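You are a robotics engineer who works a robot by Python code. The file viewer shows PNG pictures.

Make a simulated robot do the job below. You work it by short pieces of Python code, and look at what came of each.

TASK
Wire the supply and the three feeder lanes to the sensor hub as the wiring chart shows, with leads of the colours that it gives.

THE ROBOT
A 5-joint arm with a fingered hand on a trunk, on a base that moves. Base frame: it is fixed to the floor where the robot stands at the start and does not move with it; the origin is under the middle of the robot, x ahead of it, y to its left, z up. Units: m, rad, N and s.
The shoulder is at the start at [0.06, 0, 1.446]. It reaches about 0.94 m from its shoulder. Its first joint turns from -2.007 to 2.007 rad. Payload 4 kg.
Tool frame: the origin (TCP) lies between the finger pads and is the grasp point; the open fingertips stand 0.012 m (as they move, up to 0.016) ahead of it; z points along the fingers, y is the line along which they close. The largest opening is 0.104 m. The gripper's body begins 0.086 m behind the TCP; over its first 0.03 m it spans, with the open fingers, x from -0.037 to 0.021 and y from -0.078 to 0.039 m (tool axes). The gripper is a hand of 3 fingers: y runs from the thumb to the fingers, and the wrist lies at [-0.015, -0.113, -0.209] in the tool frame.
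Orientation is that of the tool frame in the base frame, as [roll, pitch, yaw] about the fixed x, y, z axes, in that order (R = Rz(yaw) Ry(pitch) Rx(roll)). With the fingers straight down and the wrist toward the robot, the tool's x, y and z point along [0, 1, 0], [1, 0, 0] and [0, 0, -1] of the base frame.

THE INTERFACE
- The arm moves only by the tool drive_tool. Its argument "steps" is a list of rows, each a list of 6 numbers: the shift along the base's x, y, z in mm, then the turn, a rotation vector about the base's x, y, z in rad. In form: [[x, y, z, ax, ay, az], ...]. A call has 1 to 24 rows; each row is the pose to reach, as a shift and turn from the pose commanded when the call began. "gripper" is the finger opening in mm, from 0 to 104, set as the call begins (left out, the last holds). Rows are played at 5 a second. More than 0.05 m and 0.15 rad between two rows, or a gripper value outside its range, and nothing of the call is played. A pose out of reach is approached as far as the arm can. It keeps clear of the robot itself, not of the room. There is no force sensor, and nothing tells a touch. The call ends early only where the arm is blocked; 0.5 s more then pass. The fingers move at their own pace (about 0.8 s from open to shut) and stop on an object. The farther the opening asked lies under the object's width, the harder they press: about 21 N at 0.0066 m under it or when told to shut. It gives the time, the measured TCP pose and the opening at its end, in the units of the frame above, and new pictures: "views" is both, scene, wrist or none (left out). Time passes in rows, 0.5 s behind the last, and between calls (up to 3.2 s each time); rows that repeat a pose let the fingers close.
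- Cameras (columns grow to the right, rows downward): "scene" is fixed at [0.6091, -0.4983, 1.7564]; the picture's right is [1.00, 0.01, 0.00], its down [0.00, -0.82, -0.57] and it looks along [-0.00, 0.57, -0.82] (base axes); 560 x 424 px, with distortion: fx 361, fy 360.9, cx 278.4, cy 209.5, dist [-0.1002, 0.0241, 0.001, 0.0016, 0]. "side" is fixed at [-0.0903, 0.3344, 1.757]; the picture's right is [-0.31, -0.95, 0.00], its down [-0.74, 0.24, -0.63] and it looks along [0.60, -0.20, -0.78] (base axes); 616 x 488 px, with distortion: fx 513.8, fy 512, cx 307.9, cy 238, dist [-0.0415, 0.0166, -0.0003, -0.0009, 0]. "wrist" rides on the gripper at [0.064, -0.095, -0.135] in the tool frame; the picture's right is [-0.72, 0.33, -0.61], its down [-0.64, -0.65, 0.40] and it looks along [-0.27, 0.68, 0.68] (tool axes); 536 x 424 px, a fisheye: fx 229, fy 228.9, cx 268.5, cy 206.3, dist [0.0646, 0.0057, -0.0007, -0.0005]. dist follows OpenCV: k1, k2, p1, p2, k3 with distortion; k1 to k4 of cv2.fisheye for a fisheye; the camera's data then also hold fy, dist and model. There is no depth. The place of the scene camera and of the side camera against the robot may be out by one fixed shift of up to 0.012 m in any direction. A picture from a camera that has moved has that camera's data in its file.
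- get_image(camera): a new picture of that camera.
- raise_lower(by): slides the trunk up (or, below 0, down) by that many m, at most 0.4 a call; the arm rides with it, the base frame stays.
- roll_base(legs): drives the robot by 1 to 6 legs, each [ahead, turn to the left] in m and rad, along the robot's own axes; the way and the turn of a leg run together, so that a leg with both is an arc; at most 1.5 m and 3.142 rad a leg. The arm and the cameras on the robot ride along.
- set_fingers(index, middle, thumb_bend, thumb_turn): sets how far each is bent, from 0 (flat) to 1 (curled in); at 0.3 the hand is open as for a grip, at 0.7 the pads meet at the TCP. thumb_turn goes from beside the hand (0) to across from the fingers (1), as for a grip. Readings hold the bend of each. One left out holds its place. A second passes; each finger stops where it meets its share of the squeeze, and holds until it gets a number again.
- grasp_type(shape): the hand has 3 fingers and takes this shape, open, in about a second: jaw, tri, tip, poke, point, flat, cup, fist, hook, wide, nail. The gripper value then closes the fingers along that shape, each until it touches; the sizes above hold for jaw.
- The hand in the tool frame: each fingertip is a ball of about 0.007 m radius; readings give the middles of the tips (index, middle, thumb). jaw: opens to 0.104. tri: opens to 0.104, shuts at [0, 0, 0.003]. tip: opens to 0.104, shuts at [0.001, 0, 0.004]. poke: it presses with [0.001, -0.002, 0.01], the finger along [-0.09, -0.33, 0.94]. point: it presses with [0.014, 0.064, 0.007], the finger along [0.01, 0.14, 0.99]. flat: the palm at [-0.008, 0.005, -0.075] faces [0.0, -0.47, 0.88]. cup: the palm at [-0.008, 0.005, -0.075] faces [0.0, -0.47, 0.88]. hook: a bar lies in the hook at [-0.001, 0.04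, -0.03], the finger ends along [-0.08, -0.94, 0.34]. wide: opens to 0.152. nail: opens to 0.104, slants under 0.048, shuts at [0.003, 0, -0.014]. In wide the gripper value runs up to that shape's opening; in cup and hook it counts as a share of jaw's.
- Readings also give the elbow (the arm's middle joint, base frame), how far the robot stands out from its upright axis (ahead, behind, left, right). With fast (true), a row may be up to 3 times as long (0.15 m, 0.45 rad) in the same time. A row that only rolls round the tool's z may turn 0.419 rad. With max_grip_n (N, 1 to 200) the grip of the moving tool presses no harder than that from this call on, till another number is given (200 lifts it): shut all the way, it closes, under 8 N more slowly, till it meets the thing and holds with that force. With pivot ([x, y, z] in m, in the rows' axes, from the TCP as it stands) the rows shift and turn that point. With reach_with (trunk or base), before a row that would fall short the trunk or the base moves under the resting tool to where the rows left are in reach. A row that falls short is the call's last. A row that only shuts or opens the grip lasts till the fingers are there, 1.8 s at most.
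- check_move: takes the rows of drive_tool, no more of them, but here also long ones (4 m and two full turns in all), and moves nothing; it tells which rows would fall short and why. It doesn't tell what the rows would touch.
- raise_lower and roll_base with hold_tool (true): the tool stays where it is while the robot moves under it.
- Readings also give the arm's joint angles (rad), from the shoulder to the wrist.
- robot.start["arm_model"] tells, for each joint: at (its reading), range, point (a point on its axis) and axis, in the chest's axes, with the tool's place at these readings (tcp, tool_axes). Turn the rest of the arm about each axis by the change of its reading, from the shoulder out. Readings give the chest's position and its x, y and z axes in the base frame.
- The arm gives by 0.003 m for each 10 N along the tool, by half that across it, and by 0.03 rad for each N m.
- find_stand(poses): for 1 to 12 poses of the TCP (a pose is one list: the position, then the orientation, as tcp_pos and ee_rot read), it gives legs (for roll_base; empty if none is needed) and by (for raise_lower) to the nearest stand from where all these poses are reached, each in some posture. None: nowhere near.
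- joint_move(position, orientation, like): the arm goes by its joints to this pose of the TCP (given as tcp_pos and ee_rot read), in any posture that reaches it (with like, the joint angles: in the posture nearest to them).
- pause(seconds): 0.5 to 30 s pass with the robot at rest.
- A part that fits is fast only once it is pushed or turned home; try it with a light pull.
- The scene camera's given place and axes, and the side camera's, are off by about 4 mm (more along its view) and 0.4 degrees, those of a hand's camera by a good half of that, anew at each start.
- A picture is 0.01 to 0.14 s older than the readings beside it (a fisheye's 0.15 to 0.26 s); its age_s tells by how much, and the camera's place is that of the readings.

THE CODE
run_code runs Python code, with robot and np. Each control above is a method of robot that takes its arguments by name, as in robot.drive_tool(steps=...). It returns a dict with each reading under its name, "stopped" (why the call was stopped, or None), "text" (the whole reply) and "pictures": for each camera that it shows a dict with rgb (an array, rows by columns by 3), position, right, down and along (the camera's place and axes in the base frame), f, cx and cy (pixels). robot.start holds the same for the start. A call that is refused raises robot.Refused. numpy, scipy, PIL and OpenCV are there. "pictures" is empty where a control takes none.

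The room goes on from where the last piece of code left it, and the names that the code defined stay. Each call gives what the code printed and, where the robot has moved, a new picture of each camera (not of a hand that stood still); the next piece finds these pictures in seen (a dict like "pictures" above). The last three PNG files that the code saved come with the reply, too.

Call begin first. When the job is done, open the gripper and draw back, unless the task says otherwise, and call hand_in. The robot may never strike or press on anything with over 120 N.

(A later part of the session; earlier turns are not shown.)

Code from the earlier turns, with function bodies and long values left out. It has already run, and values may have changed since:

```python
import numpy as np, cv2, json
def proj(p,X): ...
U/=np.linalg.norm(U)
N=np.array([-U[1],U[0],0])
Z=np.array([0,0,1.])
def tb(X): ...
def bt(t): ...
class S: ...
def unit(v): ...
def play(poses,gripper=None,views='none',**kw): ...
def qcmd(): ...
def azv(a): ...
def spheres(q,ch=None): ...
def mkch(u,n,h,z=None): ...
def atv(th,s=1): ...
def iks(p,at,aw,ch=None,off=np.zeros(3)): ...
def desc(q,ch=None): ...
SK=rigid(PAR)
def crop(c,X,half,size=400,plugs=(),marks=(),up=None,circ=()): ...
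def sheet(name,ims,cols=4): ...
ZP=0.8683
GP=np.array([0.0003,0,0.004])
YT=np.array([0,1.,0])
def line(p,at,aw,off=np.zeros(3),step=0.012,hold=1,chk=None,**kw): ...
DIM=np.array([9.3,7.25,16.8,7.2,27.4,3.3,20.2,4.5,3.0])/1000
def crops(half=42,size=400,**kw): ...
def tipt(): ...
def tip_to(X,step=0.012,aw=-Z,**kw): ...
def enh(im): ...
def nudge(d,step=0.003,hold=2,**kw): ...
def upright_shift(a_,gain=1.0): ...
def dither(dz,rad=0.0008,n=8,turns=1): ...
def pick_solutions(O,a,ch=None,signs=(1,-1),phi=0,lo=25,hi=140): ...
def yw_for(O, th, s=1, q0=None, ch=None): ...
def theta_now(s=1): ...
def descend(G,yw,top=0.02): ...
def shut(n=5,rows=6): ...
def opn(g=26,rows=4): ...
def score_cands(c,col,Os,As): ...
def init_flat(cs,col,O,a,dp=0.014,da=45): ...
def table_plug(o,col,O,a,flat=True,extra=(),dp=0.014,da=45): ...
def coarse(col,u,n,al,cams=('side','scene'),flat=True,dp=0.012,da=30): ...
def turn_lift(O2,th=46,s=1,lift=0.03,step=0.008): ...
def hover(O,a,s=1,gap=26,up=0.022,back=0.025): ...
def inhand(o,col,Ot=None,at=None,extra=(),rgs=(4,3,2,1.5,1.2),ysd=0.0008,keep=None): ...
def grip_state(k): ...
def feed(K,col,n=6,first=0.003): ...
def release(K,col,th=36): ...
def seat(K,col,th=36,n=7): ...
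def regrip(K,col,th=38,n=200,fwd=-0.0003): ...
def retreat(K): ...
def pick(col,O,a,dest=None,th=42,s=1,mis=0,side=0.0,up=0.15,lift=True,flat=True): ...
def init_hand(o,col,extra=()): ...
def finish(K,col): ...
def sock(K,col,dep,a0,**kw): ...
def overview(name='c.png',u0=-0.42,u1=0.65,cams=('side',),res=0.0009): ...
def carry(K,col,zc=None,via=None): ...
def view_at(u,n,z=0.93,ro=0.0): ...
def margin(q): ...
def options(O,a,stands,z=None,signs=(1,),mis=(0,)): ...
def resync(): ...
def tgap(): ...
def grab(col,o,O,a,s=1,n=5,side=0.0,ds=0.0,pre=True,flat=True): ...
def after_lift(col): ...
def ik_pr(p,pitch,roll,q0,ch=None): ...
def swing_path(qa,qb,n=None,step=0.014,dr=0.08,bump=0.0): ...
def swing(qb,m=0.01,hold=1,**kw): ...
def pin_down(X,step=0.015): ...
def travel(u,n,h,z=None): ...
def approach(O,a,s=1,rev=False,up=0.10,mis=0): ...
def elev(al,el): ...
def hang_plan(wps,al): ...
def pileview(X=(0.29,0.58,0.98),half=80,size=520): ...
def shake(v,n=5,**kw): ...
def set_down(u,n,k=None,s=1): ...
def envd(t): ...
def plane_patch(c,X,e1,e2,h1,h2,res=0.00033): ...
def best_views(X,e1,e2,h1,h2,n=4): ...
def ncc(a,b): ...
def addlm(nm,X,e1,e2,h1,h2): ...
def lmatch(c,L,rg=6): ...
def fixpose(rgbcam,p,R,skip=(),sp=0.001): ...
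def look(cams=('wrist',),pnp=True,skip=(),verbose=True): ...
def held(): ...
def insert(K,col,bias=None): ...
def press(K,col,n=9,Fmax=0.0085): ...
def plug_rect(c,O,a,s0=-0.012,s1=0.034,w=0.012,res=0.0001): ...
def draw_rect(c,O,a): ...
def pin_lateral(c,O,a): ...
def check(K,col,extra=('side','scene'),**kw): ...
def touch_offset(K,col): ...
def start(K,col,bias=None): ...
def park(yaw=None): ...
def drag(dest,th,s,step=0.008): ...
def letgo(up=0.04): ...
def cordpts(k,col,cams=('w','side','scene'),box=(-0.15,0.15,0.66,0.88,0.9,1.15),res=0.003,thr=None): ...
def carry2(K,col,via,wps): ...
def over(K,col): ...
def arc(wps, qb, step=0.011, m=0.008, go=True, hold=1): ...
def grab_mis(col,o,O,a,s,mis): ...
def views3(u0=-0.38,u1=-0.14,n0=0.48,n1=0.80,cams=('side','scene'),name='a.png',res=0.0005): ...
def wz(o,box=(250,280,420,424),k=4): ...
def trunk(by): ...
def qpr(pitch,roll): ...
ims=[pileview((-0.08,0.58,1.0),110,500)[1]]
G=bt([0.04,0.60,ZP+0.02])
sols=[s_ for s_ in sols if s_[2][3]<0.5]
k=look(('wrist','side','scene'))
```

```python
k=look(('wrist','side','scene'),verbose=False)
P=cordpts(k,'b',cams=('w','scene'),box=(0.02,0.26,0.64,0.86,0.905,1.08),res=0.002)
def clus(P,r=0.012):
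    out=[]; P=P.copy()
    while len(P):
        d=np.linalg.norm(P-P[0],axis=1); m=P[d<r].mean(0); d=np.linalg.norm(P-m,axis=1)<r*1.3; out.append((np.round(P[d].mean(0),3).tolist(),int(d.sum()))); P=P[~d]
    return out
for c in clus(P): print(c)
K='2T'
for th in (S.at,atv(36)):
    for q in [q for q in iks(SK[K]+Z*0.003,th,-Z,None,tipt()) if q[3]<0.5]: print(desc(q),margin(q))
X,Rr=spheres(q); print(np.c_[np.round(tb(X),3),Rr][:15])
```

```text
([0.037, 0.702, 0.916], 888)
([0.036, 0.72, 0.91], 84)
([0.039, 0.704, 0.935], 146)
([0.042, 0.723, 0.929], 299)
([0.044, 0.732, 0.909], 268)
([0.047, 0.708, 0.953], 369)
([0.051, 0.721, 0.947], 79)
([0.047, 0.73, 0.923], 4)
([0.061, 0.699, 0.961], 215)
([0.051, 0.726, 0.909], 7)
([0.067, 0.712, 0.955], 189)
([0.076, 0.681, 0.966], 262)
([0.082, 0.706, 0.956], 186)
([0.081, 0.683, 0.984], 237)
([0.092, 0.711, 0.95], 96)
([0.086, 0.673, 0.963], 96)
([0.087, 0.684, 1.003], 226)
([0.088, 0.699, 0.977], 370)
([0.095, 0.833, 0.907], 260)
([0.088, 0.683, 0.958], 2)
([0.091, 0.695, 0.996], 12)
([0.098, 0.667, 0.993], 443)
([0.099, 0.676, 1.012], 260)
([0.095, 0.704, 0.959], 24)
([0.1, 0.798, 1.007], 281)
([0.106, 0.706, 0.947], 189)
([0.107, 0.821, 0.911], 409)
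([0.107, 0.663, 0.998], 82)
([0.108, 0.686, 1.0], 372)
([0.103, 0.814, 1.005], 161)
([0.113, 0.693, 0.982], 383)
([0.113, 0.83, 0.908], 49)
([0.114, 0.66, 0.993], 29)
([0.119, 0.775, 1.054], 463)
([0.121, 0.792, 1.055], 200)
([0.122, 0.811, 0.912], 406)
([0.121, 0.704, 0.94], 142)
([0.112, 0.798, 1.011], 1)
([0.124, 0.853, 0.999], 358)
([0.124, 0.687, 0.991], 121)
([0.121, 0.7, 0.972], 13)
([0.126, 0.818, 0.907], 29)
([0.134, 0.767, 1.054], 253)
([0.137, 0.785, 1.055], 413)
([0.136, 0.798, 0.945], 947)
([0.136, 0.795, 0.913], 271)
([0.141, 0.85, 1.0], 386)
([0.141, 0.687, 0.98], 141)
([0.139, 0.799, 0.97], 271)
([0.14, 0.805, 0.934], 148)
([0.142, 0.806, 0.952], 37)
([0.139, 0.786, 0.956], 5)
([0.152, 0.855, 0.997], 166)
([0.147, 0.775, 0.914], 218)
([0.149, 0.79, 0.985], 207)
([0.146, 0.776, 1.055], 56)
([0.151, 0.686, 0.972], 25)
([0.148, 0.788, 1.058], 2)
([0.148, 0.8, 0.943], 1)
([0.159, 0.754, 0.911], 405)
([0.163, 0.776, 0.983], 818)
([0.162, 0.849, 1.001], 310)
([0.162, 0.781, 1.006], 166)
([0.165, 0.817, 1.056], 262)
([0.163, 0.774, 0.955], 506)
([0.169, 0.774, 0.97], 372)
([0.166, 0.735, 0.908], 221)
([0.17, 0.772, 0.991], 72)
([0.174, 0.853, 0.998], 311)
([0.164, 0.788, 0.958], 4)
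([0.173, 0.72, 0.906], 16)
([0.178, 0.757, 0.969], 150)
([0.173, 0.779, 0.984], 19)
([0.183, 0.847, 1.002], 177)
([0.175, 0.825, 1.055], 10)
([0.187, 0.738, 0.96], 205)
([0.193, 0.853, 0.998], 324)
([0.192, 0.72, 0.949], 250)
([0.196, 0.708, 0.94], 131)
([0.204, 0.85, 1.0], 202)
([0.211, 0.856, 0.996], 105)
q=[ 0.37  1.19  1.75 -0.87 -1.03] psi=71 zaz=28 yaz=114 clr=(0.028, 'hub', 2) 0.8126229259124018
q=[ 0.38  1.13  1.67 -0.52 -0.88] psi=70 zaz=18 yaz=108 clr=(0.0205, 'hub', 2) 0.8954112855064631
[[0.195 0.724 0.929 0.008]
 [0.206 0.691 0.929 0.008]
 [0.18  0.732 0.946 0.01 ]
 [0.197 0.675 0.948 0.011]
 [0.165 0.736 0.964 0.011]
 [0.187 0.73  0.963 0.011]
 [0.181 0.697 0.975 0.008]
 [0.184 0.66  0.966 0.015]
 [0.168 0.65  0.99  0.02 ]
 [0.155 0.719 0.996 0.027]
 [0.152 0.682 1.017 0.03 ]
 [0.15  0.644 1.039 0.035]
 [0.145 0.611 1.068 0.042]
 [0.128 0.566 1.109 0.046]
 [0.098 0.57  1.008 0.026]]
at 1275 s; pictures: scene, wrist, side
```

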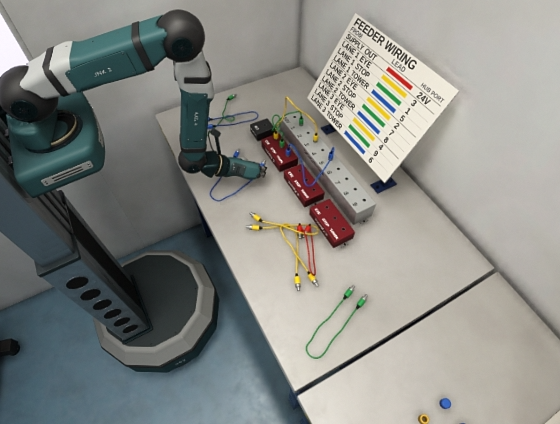

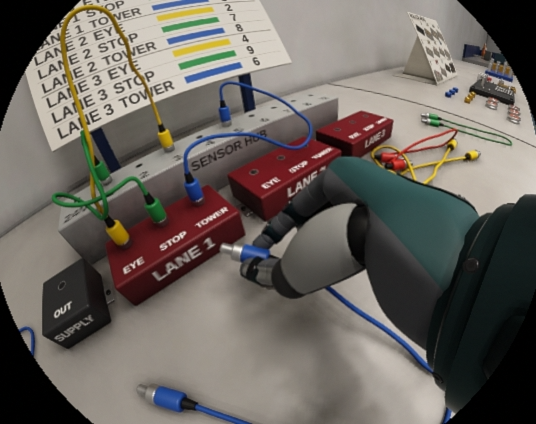

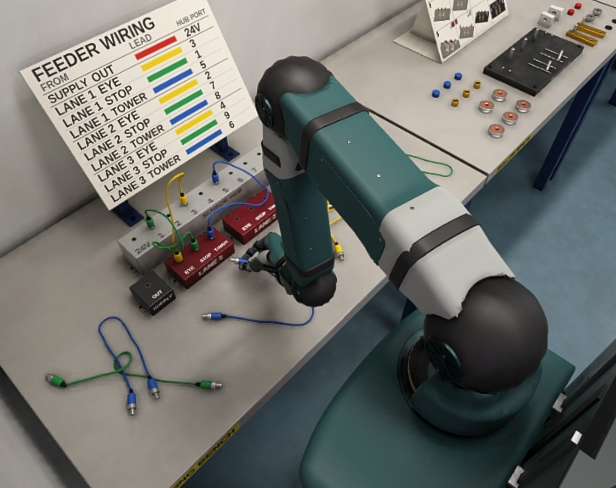

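```python
def lowover(K,col,du=0.0):
    S.ims=[]
    tip_to(SK[K]+Z*0.010-N*0.05+U*du,0.012,chk=0.005)
    k=check(K,col,keep=(0.0012,0.06),rgs=(5,4,3,2,1.5)); S.ims+=[enh(i) for i in crops(size=260)]
    tip_to(SK[K]+Z*0.008-N*0.05+U*du-S.e,0.006,chk=0.003,hold=0)
    tip_to(SK[K]+Z*0.0065-S.e,0.005,chk=0.003,hold=2); held()
    play([(S.pc,S.Rc)]*2,gripper=0,max_grip_n=8); held()
    k=check(K,col,keep=(0.0007,0.035)); S.ims+=[enh(i) for i in crops(size=260,circ=[(SK[K],0.0045)])]
    sheet('a.png',S.ims,6)
def topin(via,wps=()):
    yw=S.Rc[:,1].copy(); t=tb(S.pc+S.Rc@GP)
    line(bt([t[0],t[1],max(0.93,t[2])]),YT,unit([yw[0],yw[1],0]),GP,0.012,hold=0); held()
    pin_down(bt(via))
    for w in wps: tip_to(bt(w),0.014,hold=0,chk=0.01); held()
S.K=K
topin((0.08,0.60,0.93),[(0.19,0.62,0.925)])
lowover(K,'b',0.005)
```

```text
q=[ 0.21  1.05  2.23 -1.21 -1.03] psi=79 zaz=36 yaz=123 clr=(0.078, 'lanes', 2)
pnp 18 bad ['t3S', 't3', 't6', 'f3S-18'] true-cmd [ 1.  -0.6  0.3]
inhand O [ 1.2 -1.6  5.1] th 50.9 ay -2.6 tip [22.5 -2.9 22.3] fwd 1.1 gap 0.0057 {'rms': 0.25, 'n': [48, 0, 53], 'sd': array([0.24, 0.12, 0.11])}
  lat -0.3 q 1.49 tip-socket [  4.6 -50.6   9.7] axis [-0.044  0.023 -0.999]
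pnp 14 bad ['t3'] true-cmd [ 1.4 -0.6 -0.3]
inhand O [ 1.1 -2.   5. ] th 51.0 ay -0.5 tip [22.4 -2.2 22.2] fwd 0.3 gap 0.0046 {'rms': 0.22, 'n': [50, 0, 49], 'sd': array([0.21, 0.1 , 0.11])}
  lat 0.4 q 1.56 tip-socket [ 0.7 -0.1  6.1] axis [-0.    0.02 -1.  ]
at 1291 s; pictures: scene, wrist, side, a.png
```

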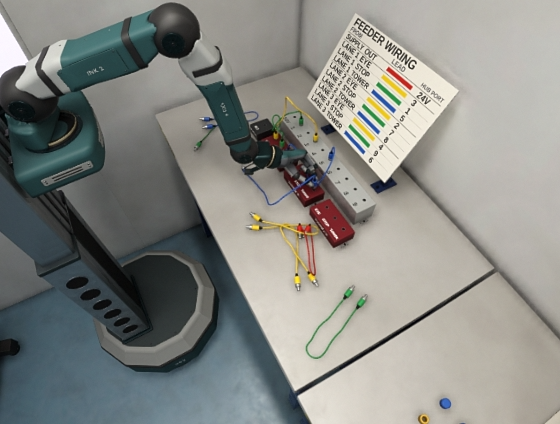

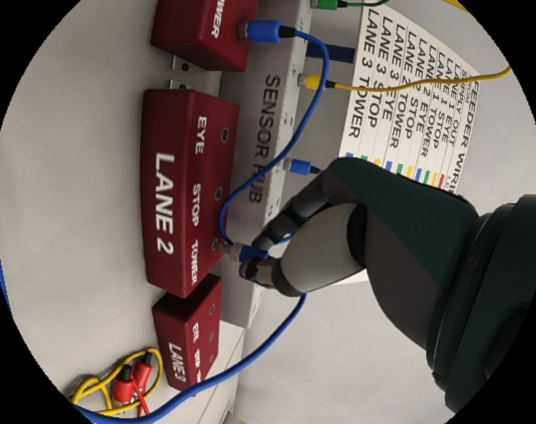

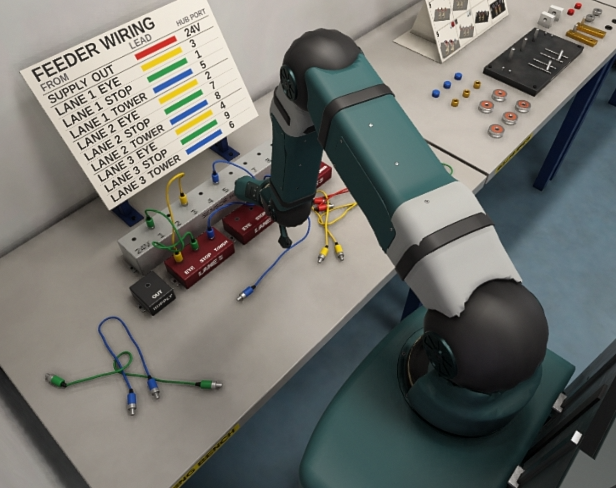

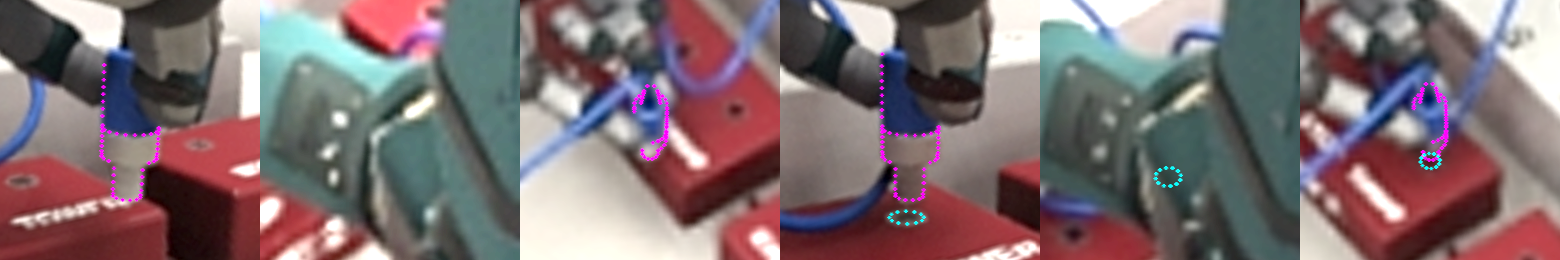

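```python
ok=insert(K,'b')
```

```text
dep 1.4 lean -2,2 give -0.2 pnp 13 al -0.0 fw 0.4 gap 3
 dep 2.2 lean -2,-0 give 0.2 pnp 12 al -0.4 fw 0.2 gap 4
 dep 2.6 lean -1,-0 give 1.3 pnp 12 al -0.5 fw -0.2 gap 5
 dep 4.1 lean -0,0 give 1.4 pnp 11 al -0.4 fw -0.2 gap 6
   kinematic depth 4.2
 dep 3.1 lean -1,-2 give -0.5 pnp 20 al 16.2 fw -2.2 gap 24
 dep 3.5 lean 0,-1 give -0.6 pnp 15 al 2.4 fw -1.4 gap 24
 dep 3.4 lean 0,-1 give -0.3 pnp 14 al 2.4 fw -1.5 gap 24
shut gap 0.0059
 dep 4.1 lean 2,-2 give -1.3 pnp 14 al 3.0 fw 0.8 gap 6
 dep 4.1 lean 1,-4 give 0.7 pnp 14 al 3.0 fw 0.4 gap 6
 dep 4.9 lean 2,1 give 1.7 pnp 14 al 2.2 fw 0.7 gap 6
 dep 5.8 lean -1,-1 give 2.9 pnp 15 al 1.7 fw 0.1 gap 6
 dep 5.9 lean 0,2 give 4.2 pnp 15 al 1.3 fw -0.1 gap 6
 dep 9.4 lean 1,3 give 2.6 pnp 14 al 2.1 fw 0.9 gap 7
 dep 9.8 lean 0,2 give 3.5 pnp 14 al 1.7 fw 0.5 gap 7
 dep 10.5 lean 1,2 give 4.9 pnp 14 al 1.2 fw 0.3 gap 6
 dep 10.2 lean -0,1 give -0.9 pnp 19 al 23.2 fw -1.9 gap 26
SEATED 2T
at 1342 s; pictures: scene, wrist, side, b.png
```

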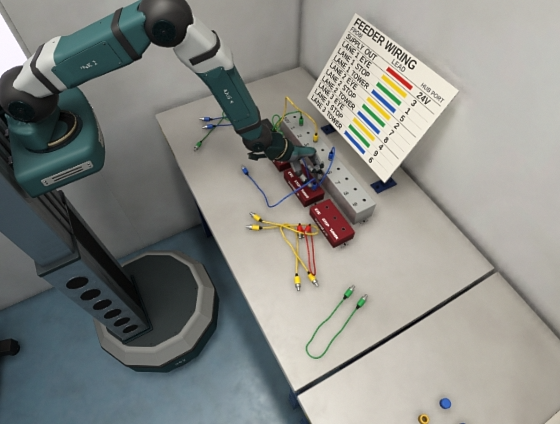

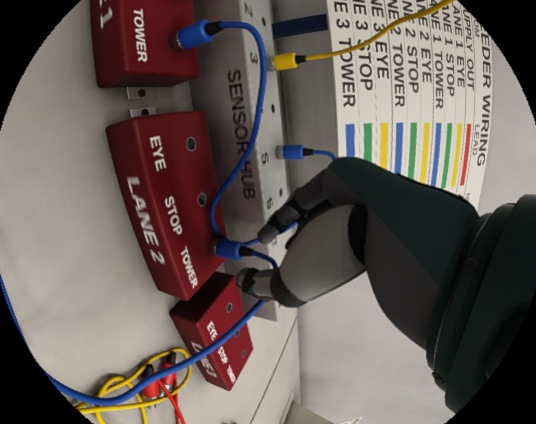

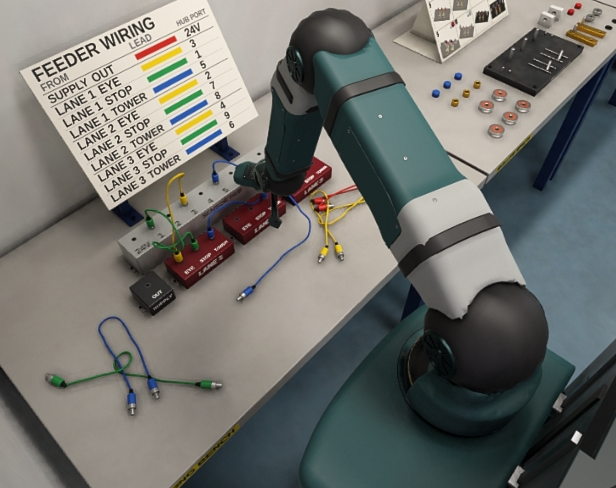

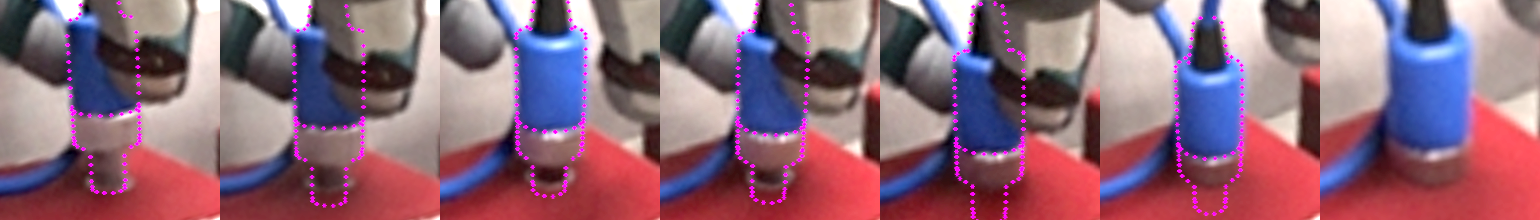

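```python
retreat(K); S.K=None; park(-0.35); overview()
O,a=coarse('b',-0.01,0.56,172)
options(O,a,[(-0.038,0.058),(0.06,0.06),(0.12,0.06),(0.2,0.06)],signs=(1,),mis=(0,))
def canins(K,stands,z=None):
    for u,n in stands:
        h=np.degrees(np.arctan2(tb(SK[K])[1]-n,tb(SK[K])[0]-u)); ch=mkch(u,n,h,z)
        for th in (50,36):
            print(K,(u,n),th,[(desc(q,ch),round(margin(q),2)) for q in iks(SK[K]+Z*0.03,atv(th),-Z,ch) if q[3]<0.6])
canins('8',[(-0.038,0.058),(0.06,0.06),(0.12,0.06)])
```

```text
coarse [0.0065 0.5613 0.8681] az 178 a_z -0.00 score 11.5 {'rms': 0.26, 'n': [72, 76], 'sd': array([0.18, 0.18, 0.24])}
(-0.038, 0.058) mis 0 s 1 th 93 margin 0.46 q=[ 0.03  1.1   2.11 -0.72 -0.1 ] psi=83 zaz=-2 yaz=88 clr=(0.0191, 'table', 2)
(0.06, 0.06) mis 0 s 1 th 86 margin 0.45 q=[ 0.04  1.11  2.12 -0.73  0.12] psi=94 zaz=178 yaz=88 clr=(0.019, 'table', 2)
(0.12, 0.06) mis 0 s 1 th 81 margin 0.47 q=[ 0.05  1.12  2.1  -0.74  0.26] psi=100 zaz=178 yaz=88 clr=(0.0188, 'table', 2)
(0.2, 0.06) mis 0 s 1 th 74 margin 0.52 q=[ 0.06  1.14  2.04 -0.74  0.43] psi=108 zaz=178 yaz=88 clr=(0.0182, 'table', 2)
8 (-0.038, 0.058) 50 [("q=[-0.03  1.27  1.31 -0.47 -1.1 ] psi=69 zaz=25 yaz=115 clr=(0.0224, 'chart', 4)", 1.25)]
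8 (-0.038, 0.058) 36 [("q=[-0.02  1.25  1.22 -0.2  -0.88] psi=69 zaz=17 yaz=107 clr=(0.0151, 'chart', 4)", 1.18)]
8 (0.06, 0.06) 50 [("q=[-0.04  1.21  1.48 -0.58 -1.1 ] psi=76 zaz=32 yaz=122 clr=(0.0278, 'chart', 4)", 1.09)]
8 (0.06, 0.06) 36 [("q=[-0.02  1.18  1.4  -0.3  -0.88] psi=75 zaz=23 yaz=113 clr=(0.0192, 'chart', 4)", 1.17)]
8 (0.12, 0.06) 50 [("q=[-0.04  1.18  1.54 -0.62 -1.1 ] psi=80 zaz=36 yaz=126 clr=(0.03, 'hub', 2)", 1.02)]
8 (0.12, 0.06) 36 [("q=[-0.03  1.15  1.46 -0.34 -0.88] psi=80 zaz=28 yaz=118 clr=(0.022, 'chart', 4)", 1.1)]
at 1349 s; pictures: scene, wrist, side, c.png
```

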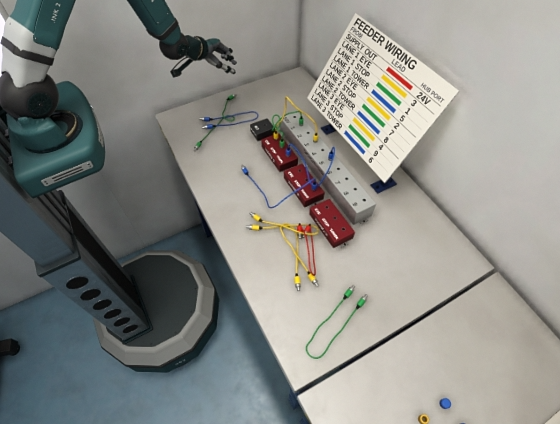

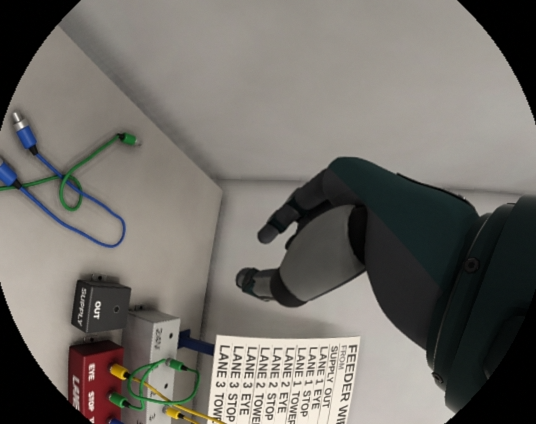

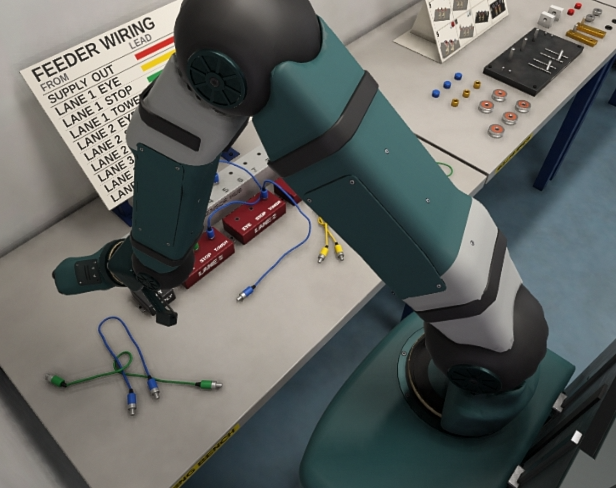

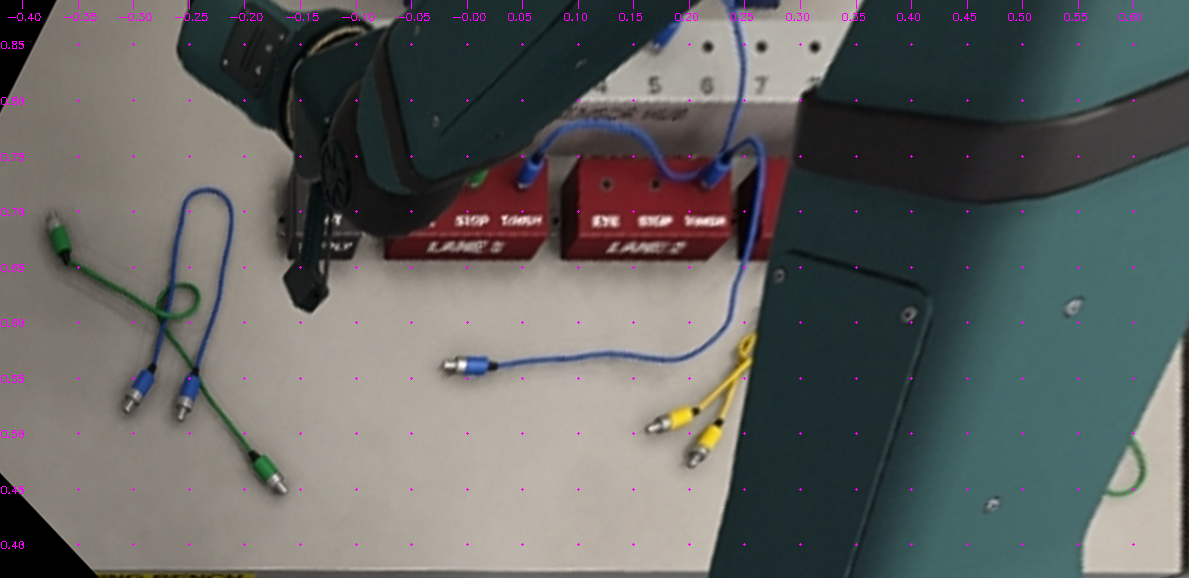

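```python
ok=pick('b',O,a,dest=(0.025,0.57),th=42,up=0.10); print(ok)
if ok:
    sheet('b.png',S.ims,5)
    K='8'; S.K=K
    carry2(K,'b',(0.10,0.59,0.97),[(0.24,0.66,0.99),(0.27,0.76,0.985)])
```

```text
sol 94 q=[ 0.15  1.1   2.11 -0.72 -0.11] psi=83 zaz=-2 yaz=88 clr=(0.0191, 'table', 2)
pnp 10 bad ['t3', 'fS'] true-cmd [ 0.8 -1.3 -0.5]
plug [0.0064 0.5609 0.8683] az 178.3 a_z -0.001 score 14.3 {'rms': 0.23, 'n': [61], 'sd': array([0.11, 0.09, 0.1 ])}
plug [0.0065 0.5608 0.8683] az 175.9 a_z -0.000 score 11.2 {'rms': 0.23, 'n': [40], 'sd': array([0.14, 0.13, 0.1 ])}
   off along -0.6 side 1.4 yaw -2
shut gap 0.0067
lifted gap 0.0081 theta 42
pnp 18 bad [] true-cmd [0.6 0.1 0.4]
inhand O [-0.8 -1.7  1.5] th 43.2 ay -1.5 tip [17.9 -2.4 21.4] fwd -0.2 gap 0.0082 {'rms': 0.3, 'n': [42, 42, 38], 'sd': array([0.33, 0.12, 0.4 ])}
True
q=[ 0.27  0.86  2.3  -0.98 -0.98] psi=76 zaz=30 yaz=118 clr=(0.113, 'lanes', 2)
pnp 13 bad [] true-cmd [ 1.3 -0.2 -0.6]
inhand O [-0.2 -1.7  2.2] th 53.0 ay -2.3 tip [21.6 -2.9 18.7] fwd -0.4 gap 0.0086 {'rms': 0.33, 'n': [52, 0, 44], 'sd': array([0.22, 0.11, 0.14])}
  lat 0.0 q 1.87 tip-socket [-2.8 -8.2 28.8] axis [-0.154 -0.071 -0.986]
pnp 10 bad [] true-cmd [ 1.7  0.4 -0.1]
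inhand O [-0.1 -1.7  2.6] th 54.1 ay -6.1 tip [21.9 -4.6 18.6] fwd 1.3 gap 0.0074 {'rms': 0.31, 'n': [46, 0, 48], 'sd': array([0.2 , 0.1 , 0.11])}
  lat 0.2 q 1.75 tip-socket [ 1.2 -1.1  6.8] axis [ 0.02  -0.07  -0.997]
at 1387 s; pictures: scene, wrist, side, b.png, a.png
```

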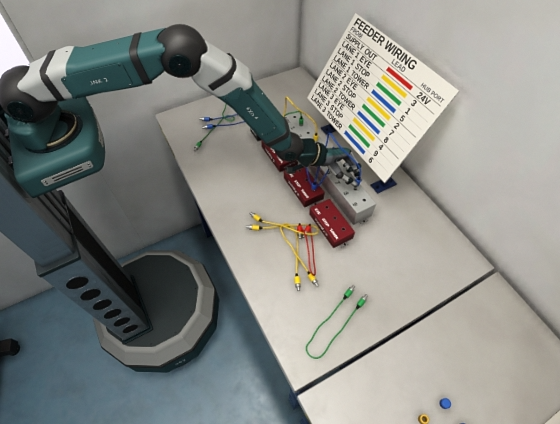

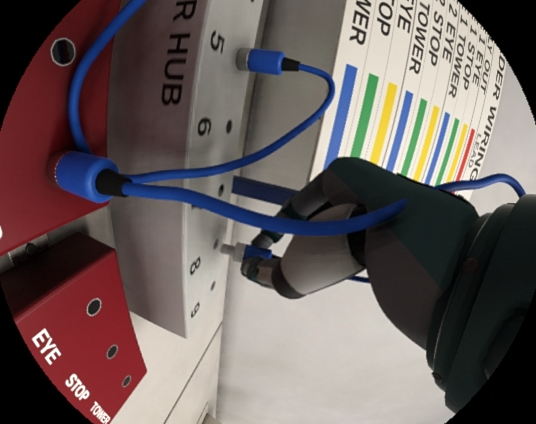

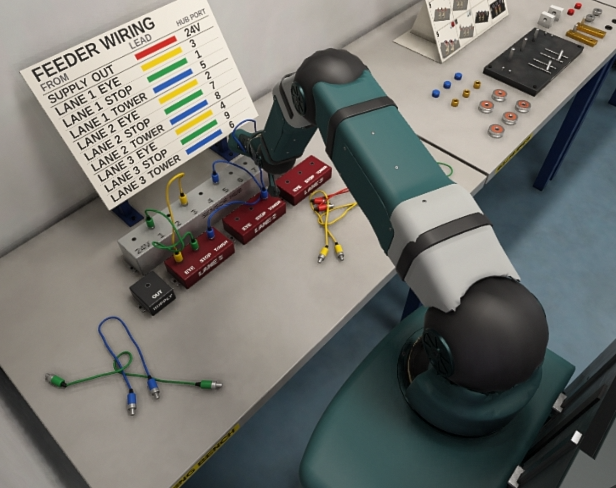

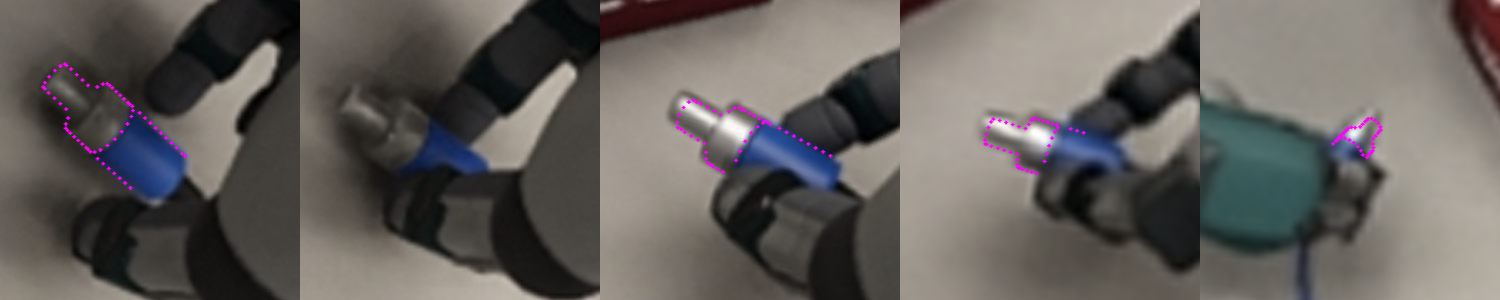

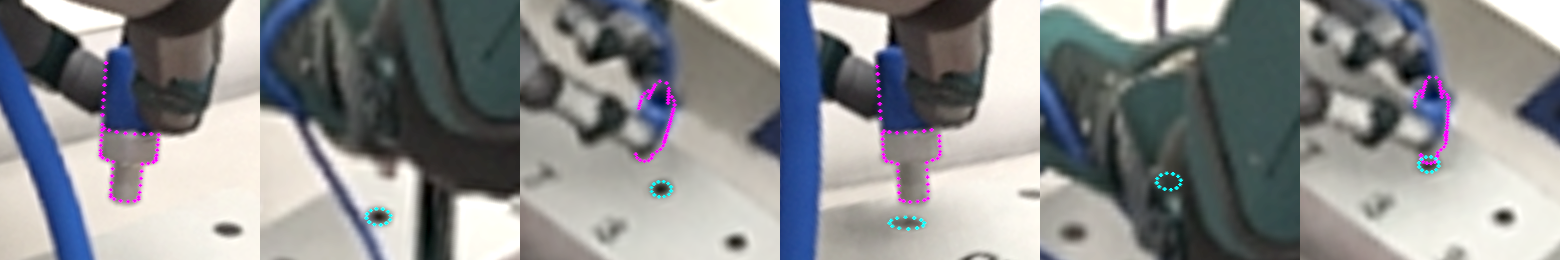

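```python
ok=insert(K,'b')
```

```text
pnp 10 bad [] true-cmd [ 1.3  0.4 -0.2]
inhand O [ 0.3 -1.5  2.7] th 55.4 ay -6.1 tip [22.7 -4.4 18.2] fwd 1.1 gap 0.0074 {'rms': 0.25, 'n': [45, 0, 45], 'sd': array([0.18, 0.1 , 0.09])}
  lat 0.1 q 1.76 tip-socket [-1.1 -0.   6. ] axis [-0.017 -0.007 -1.   ]
pnp 10 bad [] true-cmd [ 1.5 -0.3 -0.4]
inhand O [ 0.4 -1.5  2.8] th 56.0 ay -6.3 tip [23.  -4.5 18.1] fwd 1.2 gap 0.0074 {'rms': 0.22, 'n': [46, 0, 45], 'sd': array([0.18, 0.1 , 0.09])}
  lat 0.1 q 1.75 tip-socket [-0.  -0.9  6.1] axis [-0.007 -0.005 -1.   ]
 dep 0.5 lean 2,-1 give 0.6 pnp 9 al -2.2 fw -0.1 gap 8
 dep 0.5 lean 0,-2 give 1.7 pnp 9 al -2.0 fw 0.3 gap 8
 dep 0.4 lean 1,-0 give 2.7 pnp 9 al -1.6 fw 0.1 gap 8
 dep 0.2 lean 2,1 give 3.6 pnp 8 al -2.6 fw 0.4 gap 8
   kinematic depth 1.8
NOT SEATED 8
at 1405 s; pictures: scene, wrist, side, b.png
```

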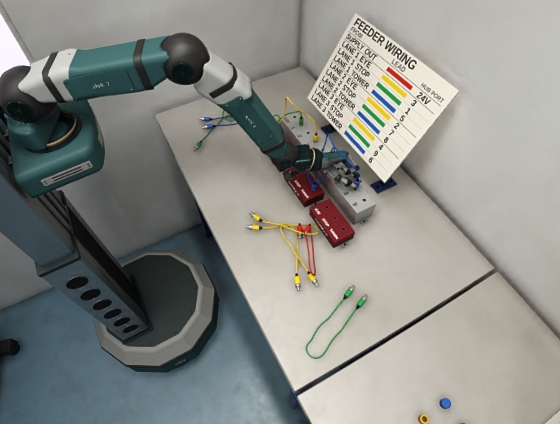

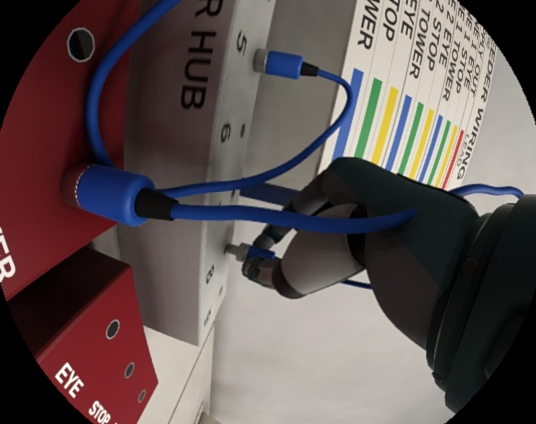

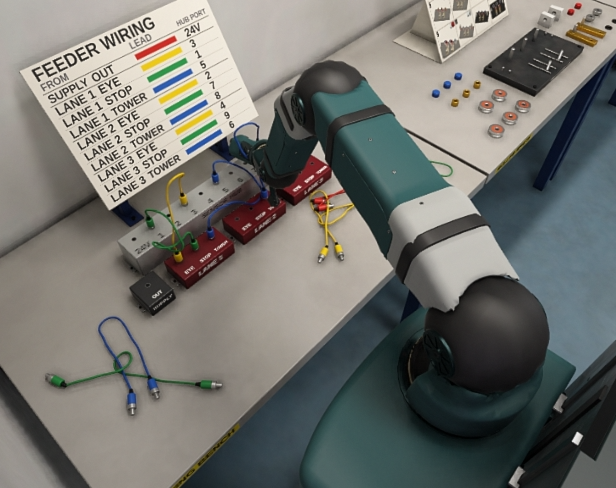

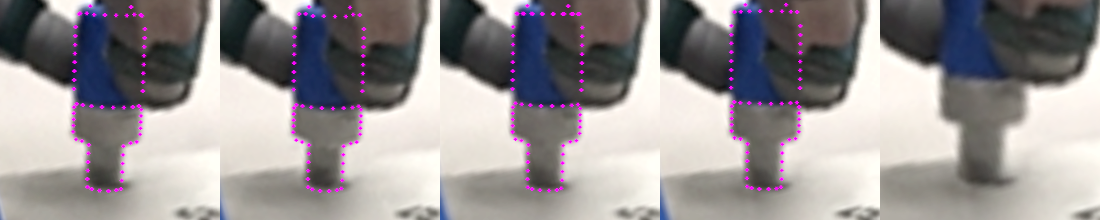

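```python
d=touch_offset(K,'b'); print(np.round(tb(d)*1000,1))
k=S.k
ims=[enh(crop(k['w'],SK[K]+Z*0.004,14,400,up=Z,circ=[(SK[K],0.0045)])),enh(crop(k['w'],SK[K]+Z*0.004,14,400,up=Z)),enh(crop(k['scene'],SK[K]+Z*0.004,12,400,circ=[(SK[K],0.0045)]))]
S.loaded=False; nudge(Z*0.0125,hold=2); held(); k=check(K,'b',keep=(0.001,0.05))
ims+=[enh(crop(k['w'],SK[K]+Z*0.004,14,400,[S.plug],up=Z,circ=[(SK[K],0.0045)])),enh(crop(k['w'],SK[K]+Z*0.004,14,400,up=Z)),enh(crop(k['scene'],SK[K]+Z*0.004,12,400,[S.plug],circ=[(SK[K],0.0045)]))]
sheet('a.png',ims,3); print(tb(k['w']['position']))
```

```text
[-1.7  0.7  0. ]
pnp 10 bad [] true-cmd [ 1.3  0.3 -0.3]
inhand O [-0.4 -1.3  2.6] th 57.6 ay 1.4 tip [22.8 -0.6 17.2] fwd 0.5 gap 0.0079 {'rms': 0.3, 'n': [47, 0, 41], 'sd': array([0.23, 0.13, 0.11])}
  lat 0.0 q 1.77 tip-socket [-3.2  5.1  6.7] axis [-0.077  0.117 -0.99 ]
[0.1681 0.6547 0.9724]
at 1407 s; pictures: scene, wrist, side, a.png
```

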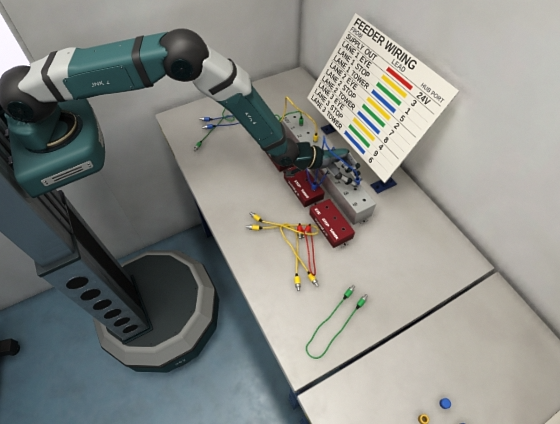

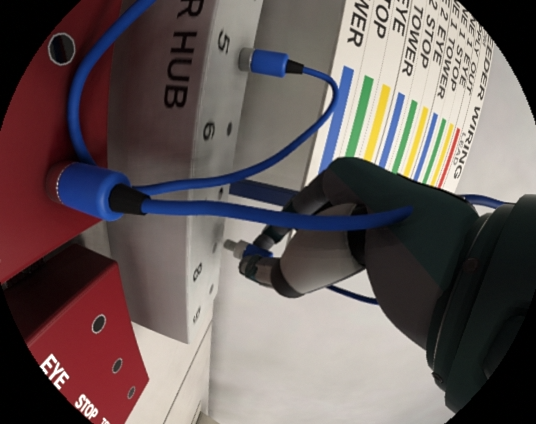

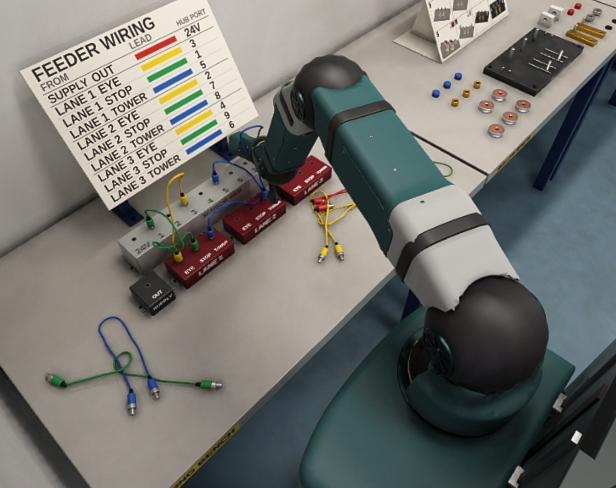

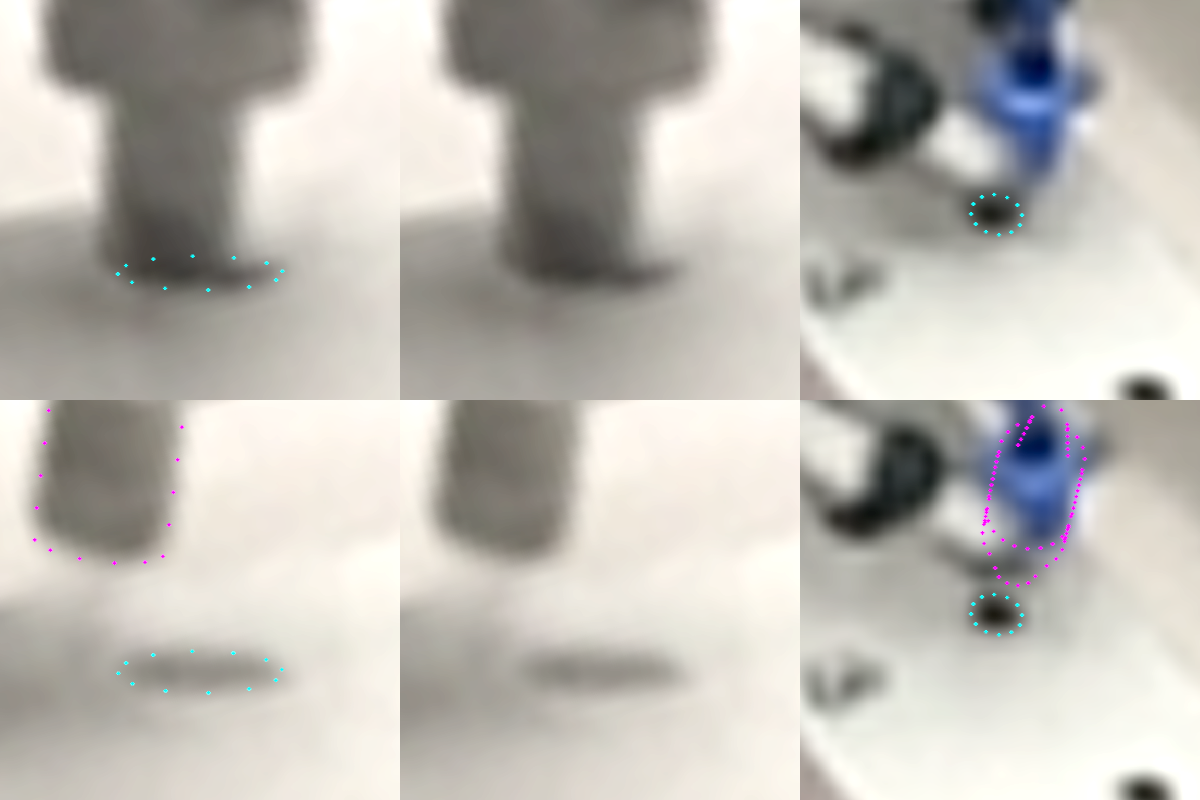

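```python
tip_to(SK[K]+Z*0.0065-S.e,0.004,hold=3); k=check(K,'b',keep=(0.001,0.05))
def outline(c,O,a,X,half,size=500,up=None):
    im=enh(crop(c,X,half,size,up=up)); im2=im.copy(); uv=proj(c,X); s=size/(2*half); A=np.eye(2)
    if up is not None:
        d=unit(proj(c,X+0.005*np.array(up))-uv); A=np.array([[-d[1],d[0]],[-d[0],-d[1]]])
    tf=lambda q:(q-uv)@(s*A).T+size/2
    e1=unit(np.cross(a,[1,0.3,0])); e2=np.cross(a,e1); ph=np.linspace(0,2*np.pi,24); C=np.cos(ph)[:,None]*e1+np.sin(ph)[:,None]*e2
    for t,r,colr in [(-DIM[0],DIM[1],(255,0,255)),(DIM[0],DIM[1],(255,0,255)),(DIM[2],DIM[3],(255,128,0)),(DIM[4],DIM[5],(255,0,0))]:
        cv2.polylines(im2,[np.round(tf(proj(c,O+a*t+r*C))).astype(np.int32)],False,colr,1)
    Cz=np.cos(ph)[:,None]*U+np.sin(ph)[:,None]*N
    cv2.polylines(im2,[np.round(tf(proj(c,SK[K]+0.0045*Cz))).astype(np.int32)],False,(0,255,255),1)
    return [im,im2]
sheet('a.png',outline(k['scene'],*S.plug,SK[K]+Z*0.015,12)+outline(k['w'],*S.plug,SK[K]+Z*0.015,34,up=Z),4)
print(np.round(tb(k['scene']['position']),3), np.array(k['r']['fingertips']), S.Ot,S.at)
```

```text
pnp 11 bad [] true-cmd [ 1.6 -0.4 -0.8]
inhand O [-1.  -1.2  2.6] th 55.5 ay -2.9 tip [21.6 -2.6 18.1] fwd 0.5 gap 0.0068 {'rms': 0.27, 'n': [43, 0, 46], 'sd': array([0.24, 0.13, 0.1 ])}
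  lat 0.1 q 1.76 tip-socket [ 2.7 -1.8  6.6] axis [ 0.073 -0.046 -0.996]
[0.741 0.292 1.758] [[ 0.001   0.0101  0.0039]
 [-0.0084 -0.0017 -0.0574]
 [ 0.0012 -0.0106  0.003 ]] [-0.001  -0.0013  0.0027] [ 0.8225 -0.0538  0.5662]
at 1410 s; pictures: scene, wrist, side, a.png
```

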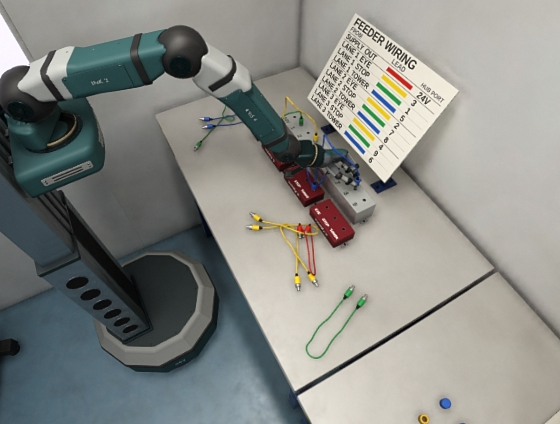

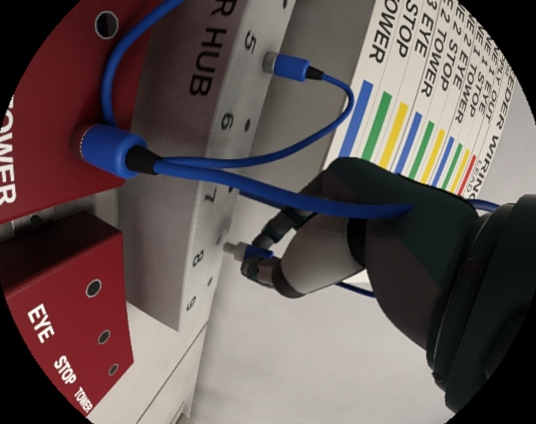

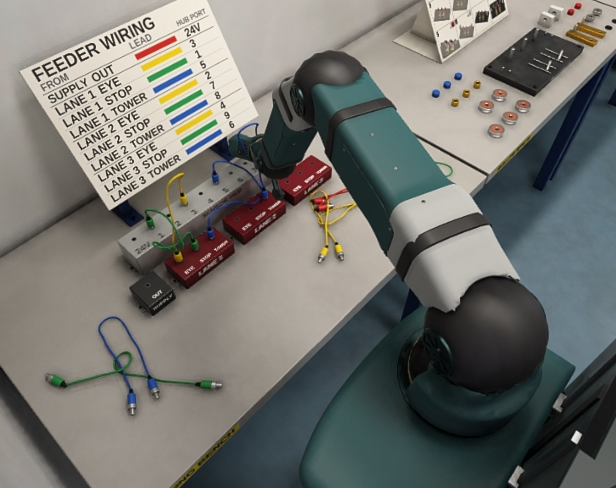

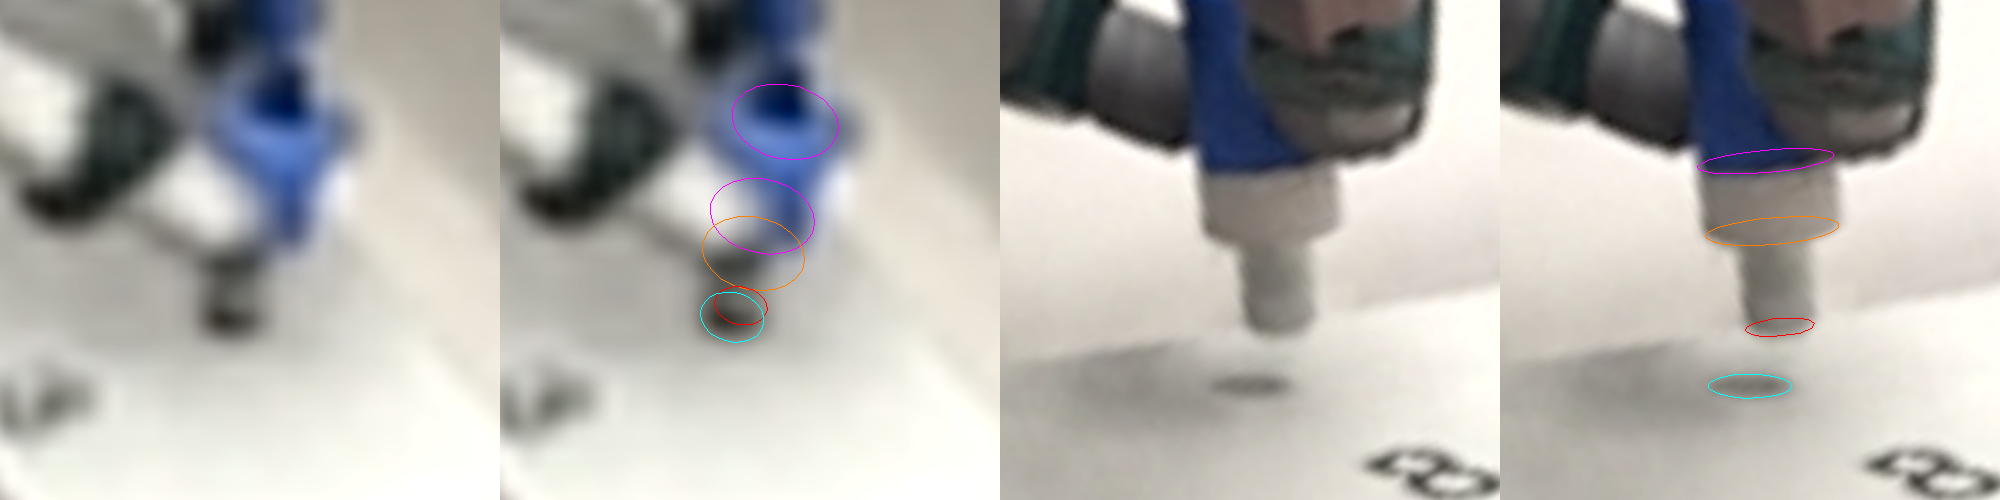

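```python
def centre(K,col,h=0.0065,n=4,tol=0.0007):
    for i in range(n):
        tilt=np.degrees(np.arccos(-S.plug[1][2]))
        if i and np.linalg.norm(S.d[:2])<tol and tilt<4: break
        if tilt>3 and i<n-1: tip_to(SK[K]+Z*h-S.e,0.004,hold=3)
        else: nudge(-S.d+Z*h,hold=3)
        check(K,col,keep=(0.0005,0.03))
def start(K,col,bias=None):
    S.ims=[]; bias=np.zeros(3) if bias is None else bias
    for attempt in range(3):
        if attempt or np.linalg.norm(S.d[:2])>0.0008 or S.plug[1][2]>-0.997: centre(K,col)
        e0=S.e.copy(); S.e0=e0
        nudge(-S.d+Z*0.0014+bias,hold=1); S.loaded=True; al0=grip_state(S.k)[0]; z0=S.pc[2]-0.0014
        dither(0.0016,0.0009); dither(0.002,0.0007); a_,al,fw=sock(K,col,0.0015,-Z)
        for i in range(6):
            kin=(z0-S.pc[2])-(S.e[2]-e0[2])-(al0-al)
            if S.dep>0.0036 and kin>0.002: break
            if S.dep<(0.0002 if i==0 else 0.0011): break
            if abs(fw)>0.004 or al<al0-0.003 or S.e[2]-e0[2]>0.004 or i==5: break
            d=upright_shift(a_,0.6); d*=min(1,0.0012/(np.linalg.norm(d)+1e-9)); nudge(d,hold=0); dither(0.0016,0.0006); a_,al,fw=sock(K,col,S.dep+0.001,a_,rgs=(4,3,2,1.5,1.2))
        if S.dep>0.0026 and kin>0.0015: print('   kinematic depth %.1f'%(kin*1000)); S.loaded=False; return True
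        if S.dep>0.0018: S.loaded=False; print('   shallow',kin); return False
        d=touch_offset(K,col); print('   missed; tip off',np.round(tb(d)*1000,1)); bias=bias-d*min(0.6,0.0015/np.linalg.norm(d))
        S.loaded=False; nudge(Z*(z0+0.0065-S.pc[2]),hold=1); held(); check(K,col,keep=(0.001,0.05))
    return False
ok=insert(K,'b')
```

```text
pnp 10 bad [] true-cmd [ 1.4 -0.8 -0.5]
inhand O [-0.7 -1.1  2.7] th 55.4 ay -2.0 tip [21.9 -2.1 18.2] fwd 0.4 gap 0.0068 {'rms': 0.25, 'n': [46, 0, 44], 'sd': array([0.18, 0.11, 0.09])}
  lat 0.0 q 1.78 tip-socket [-0.3  0.2  6.6] axis [ 0.003  0.018 -1.   ]
 dep 1.3 lean 0,-3 give 0.3 pnp 9 al -1.4 fw 0.6 gap 6
 dep 2.2 lean -1,-1 give 0.4 pnp 10 al -1.9 fw 0.3 gap 8
 dep 3.0 lean 0,-1 give 1.1 pnp 10 al -2.0 fw 0.4 gap 8
 dep 4.1 lean -0,-1 give 1.5 pnp 9 al -3.0 fw 0.4 gap 8
   kinematic depth 3.8
 dep 3.8 lean -1,-5 give -0.9 pnp 14 al 16.9 fw -3.4 gap 28
 dep 3.7 lean -1,-5 give -0.8 pnp 12 al 2.6 fw -0.5 gap 28
shut gap 0.0101
 dep 4.2 lean -1,-4 give -0.9 pnp 11 al 2.4 fw 1.0 gap 10
 dep 4.3 lean 1,-2 give 0.8 pnp 11 al 2.8 fw 0.6 gap 10
 dep 5.0 lean 1,-0 give 1.8 pnp 12 al 2.4 fw 0.7 gap 10
 dep 5.4 lean 1,-1 give 3.2 pnp 12 al 2.2 fw 1.0 gap 9
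 dep 5.9 lean 0,-1 give 4.5 pnp 11 al 2.0 fw 1.0 gap 9
 dep 6.4 lean 0,-1 give 5.7 pnp 10 al 1.7 fw 0.7 gap 9
 dep 10.4 lean -0,-0 give 4.2 pnp 10 al 2.1 fw 1.1 gap 10
 dep 10.6 lean 2,1 give 5.4 pnp 10 al 1.3 fw 0.7 gap 10
 dep 10.2 lean -2,-1 give -0.9 pnp 15 al 23.2 fw -2.5 gap 29
SEATED 8
at 1461 s; pictures: scene, wrist, side, b.png
```

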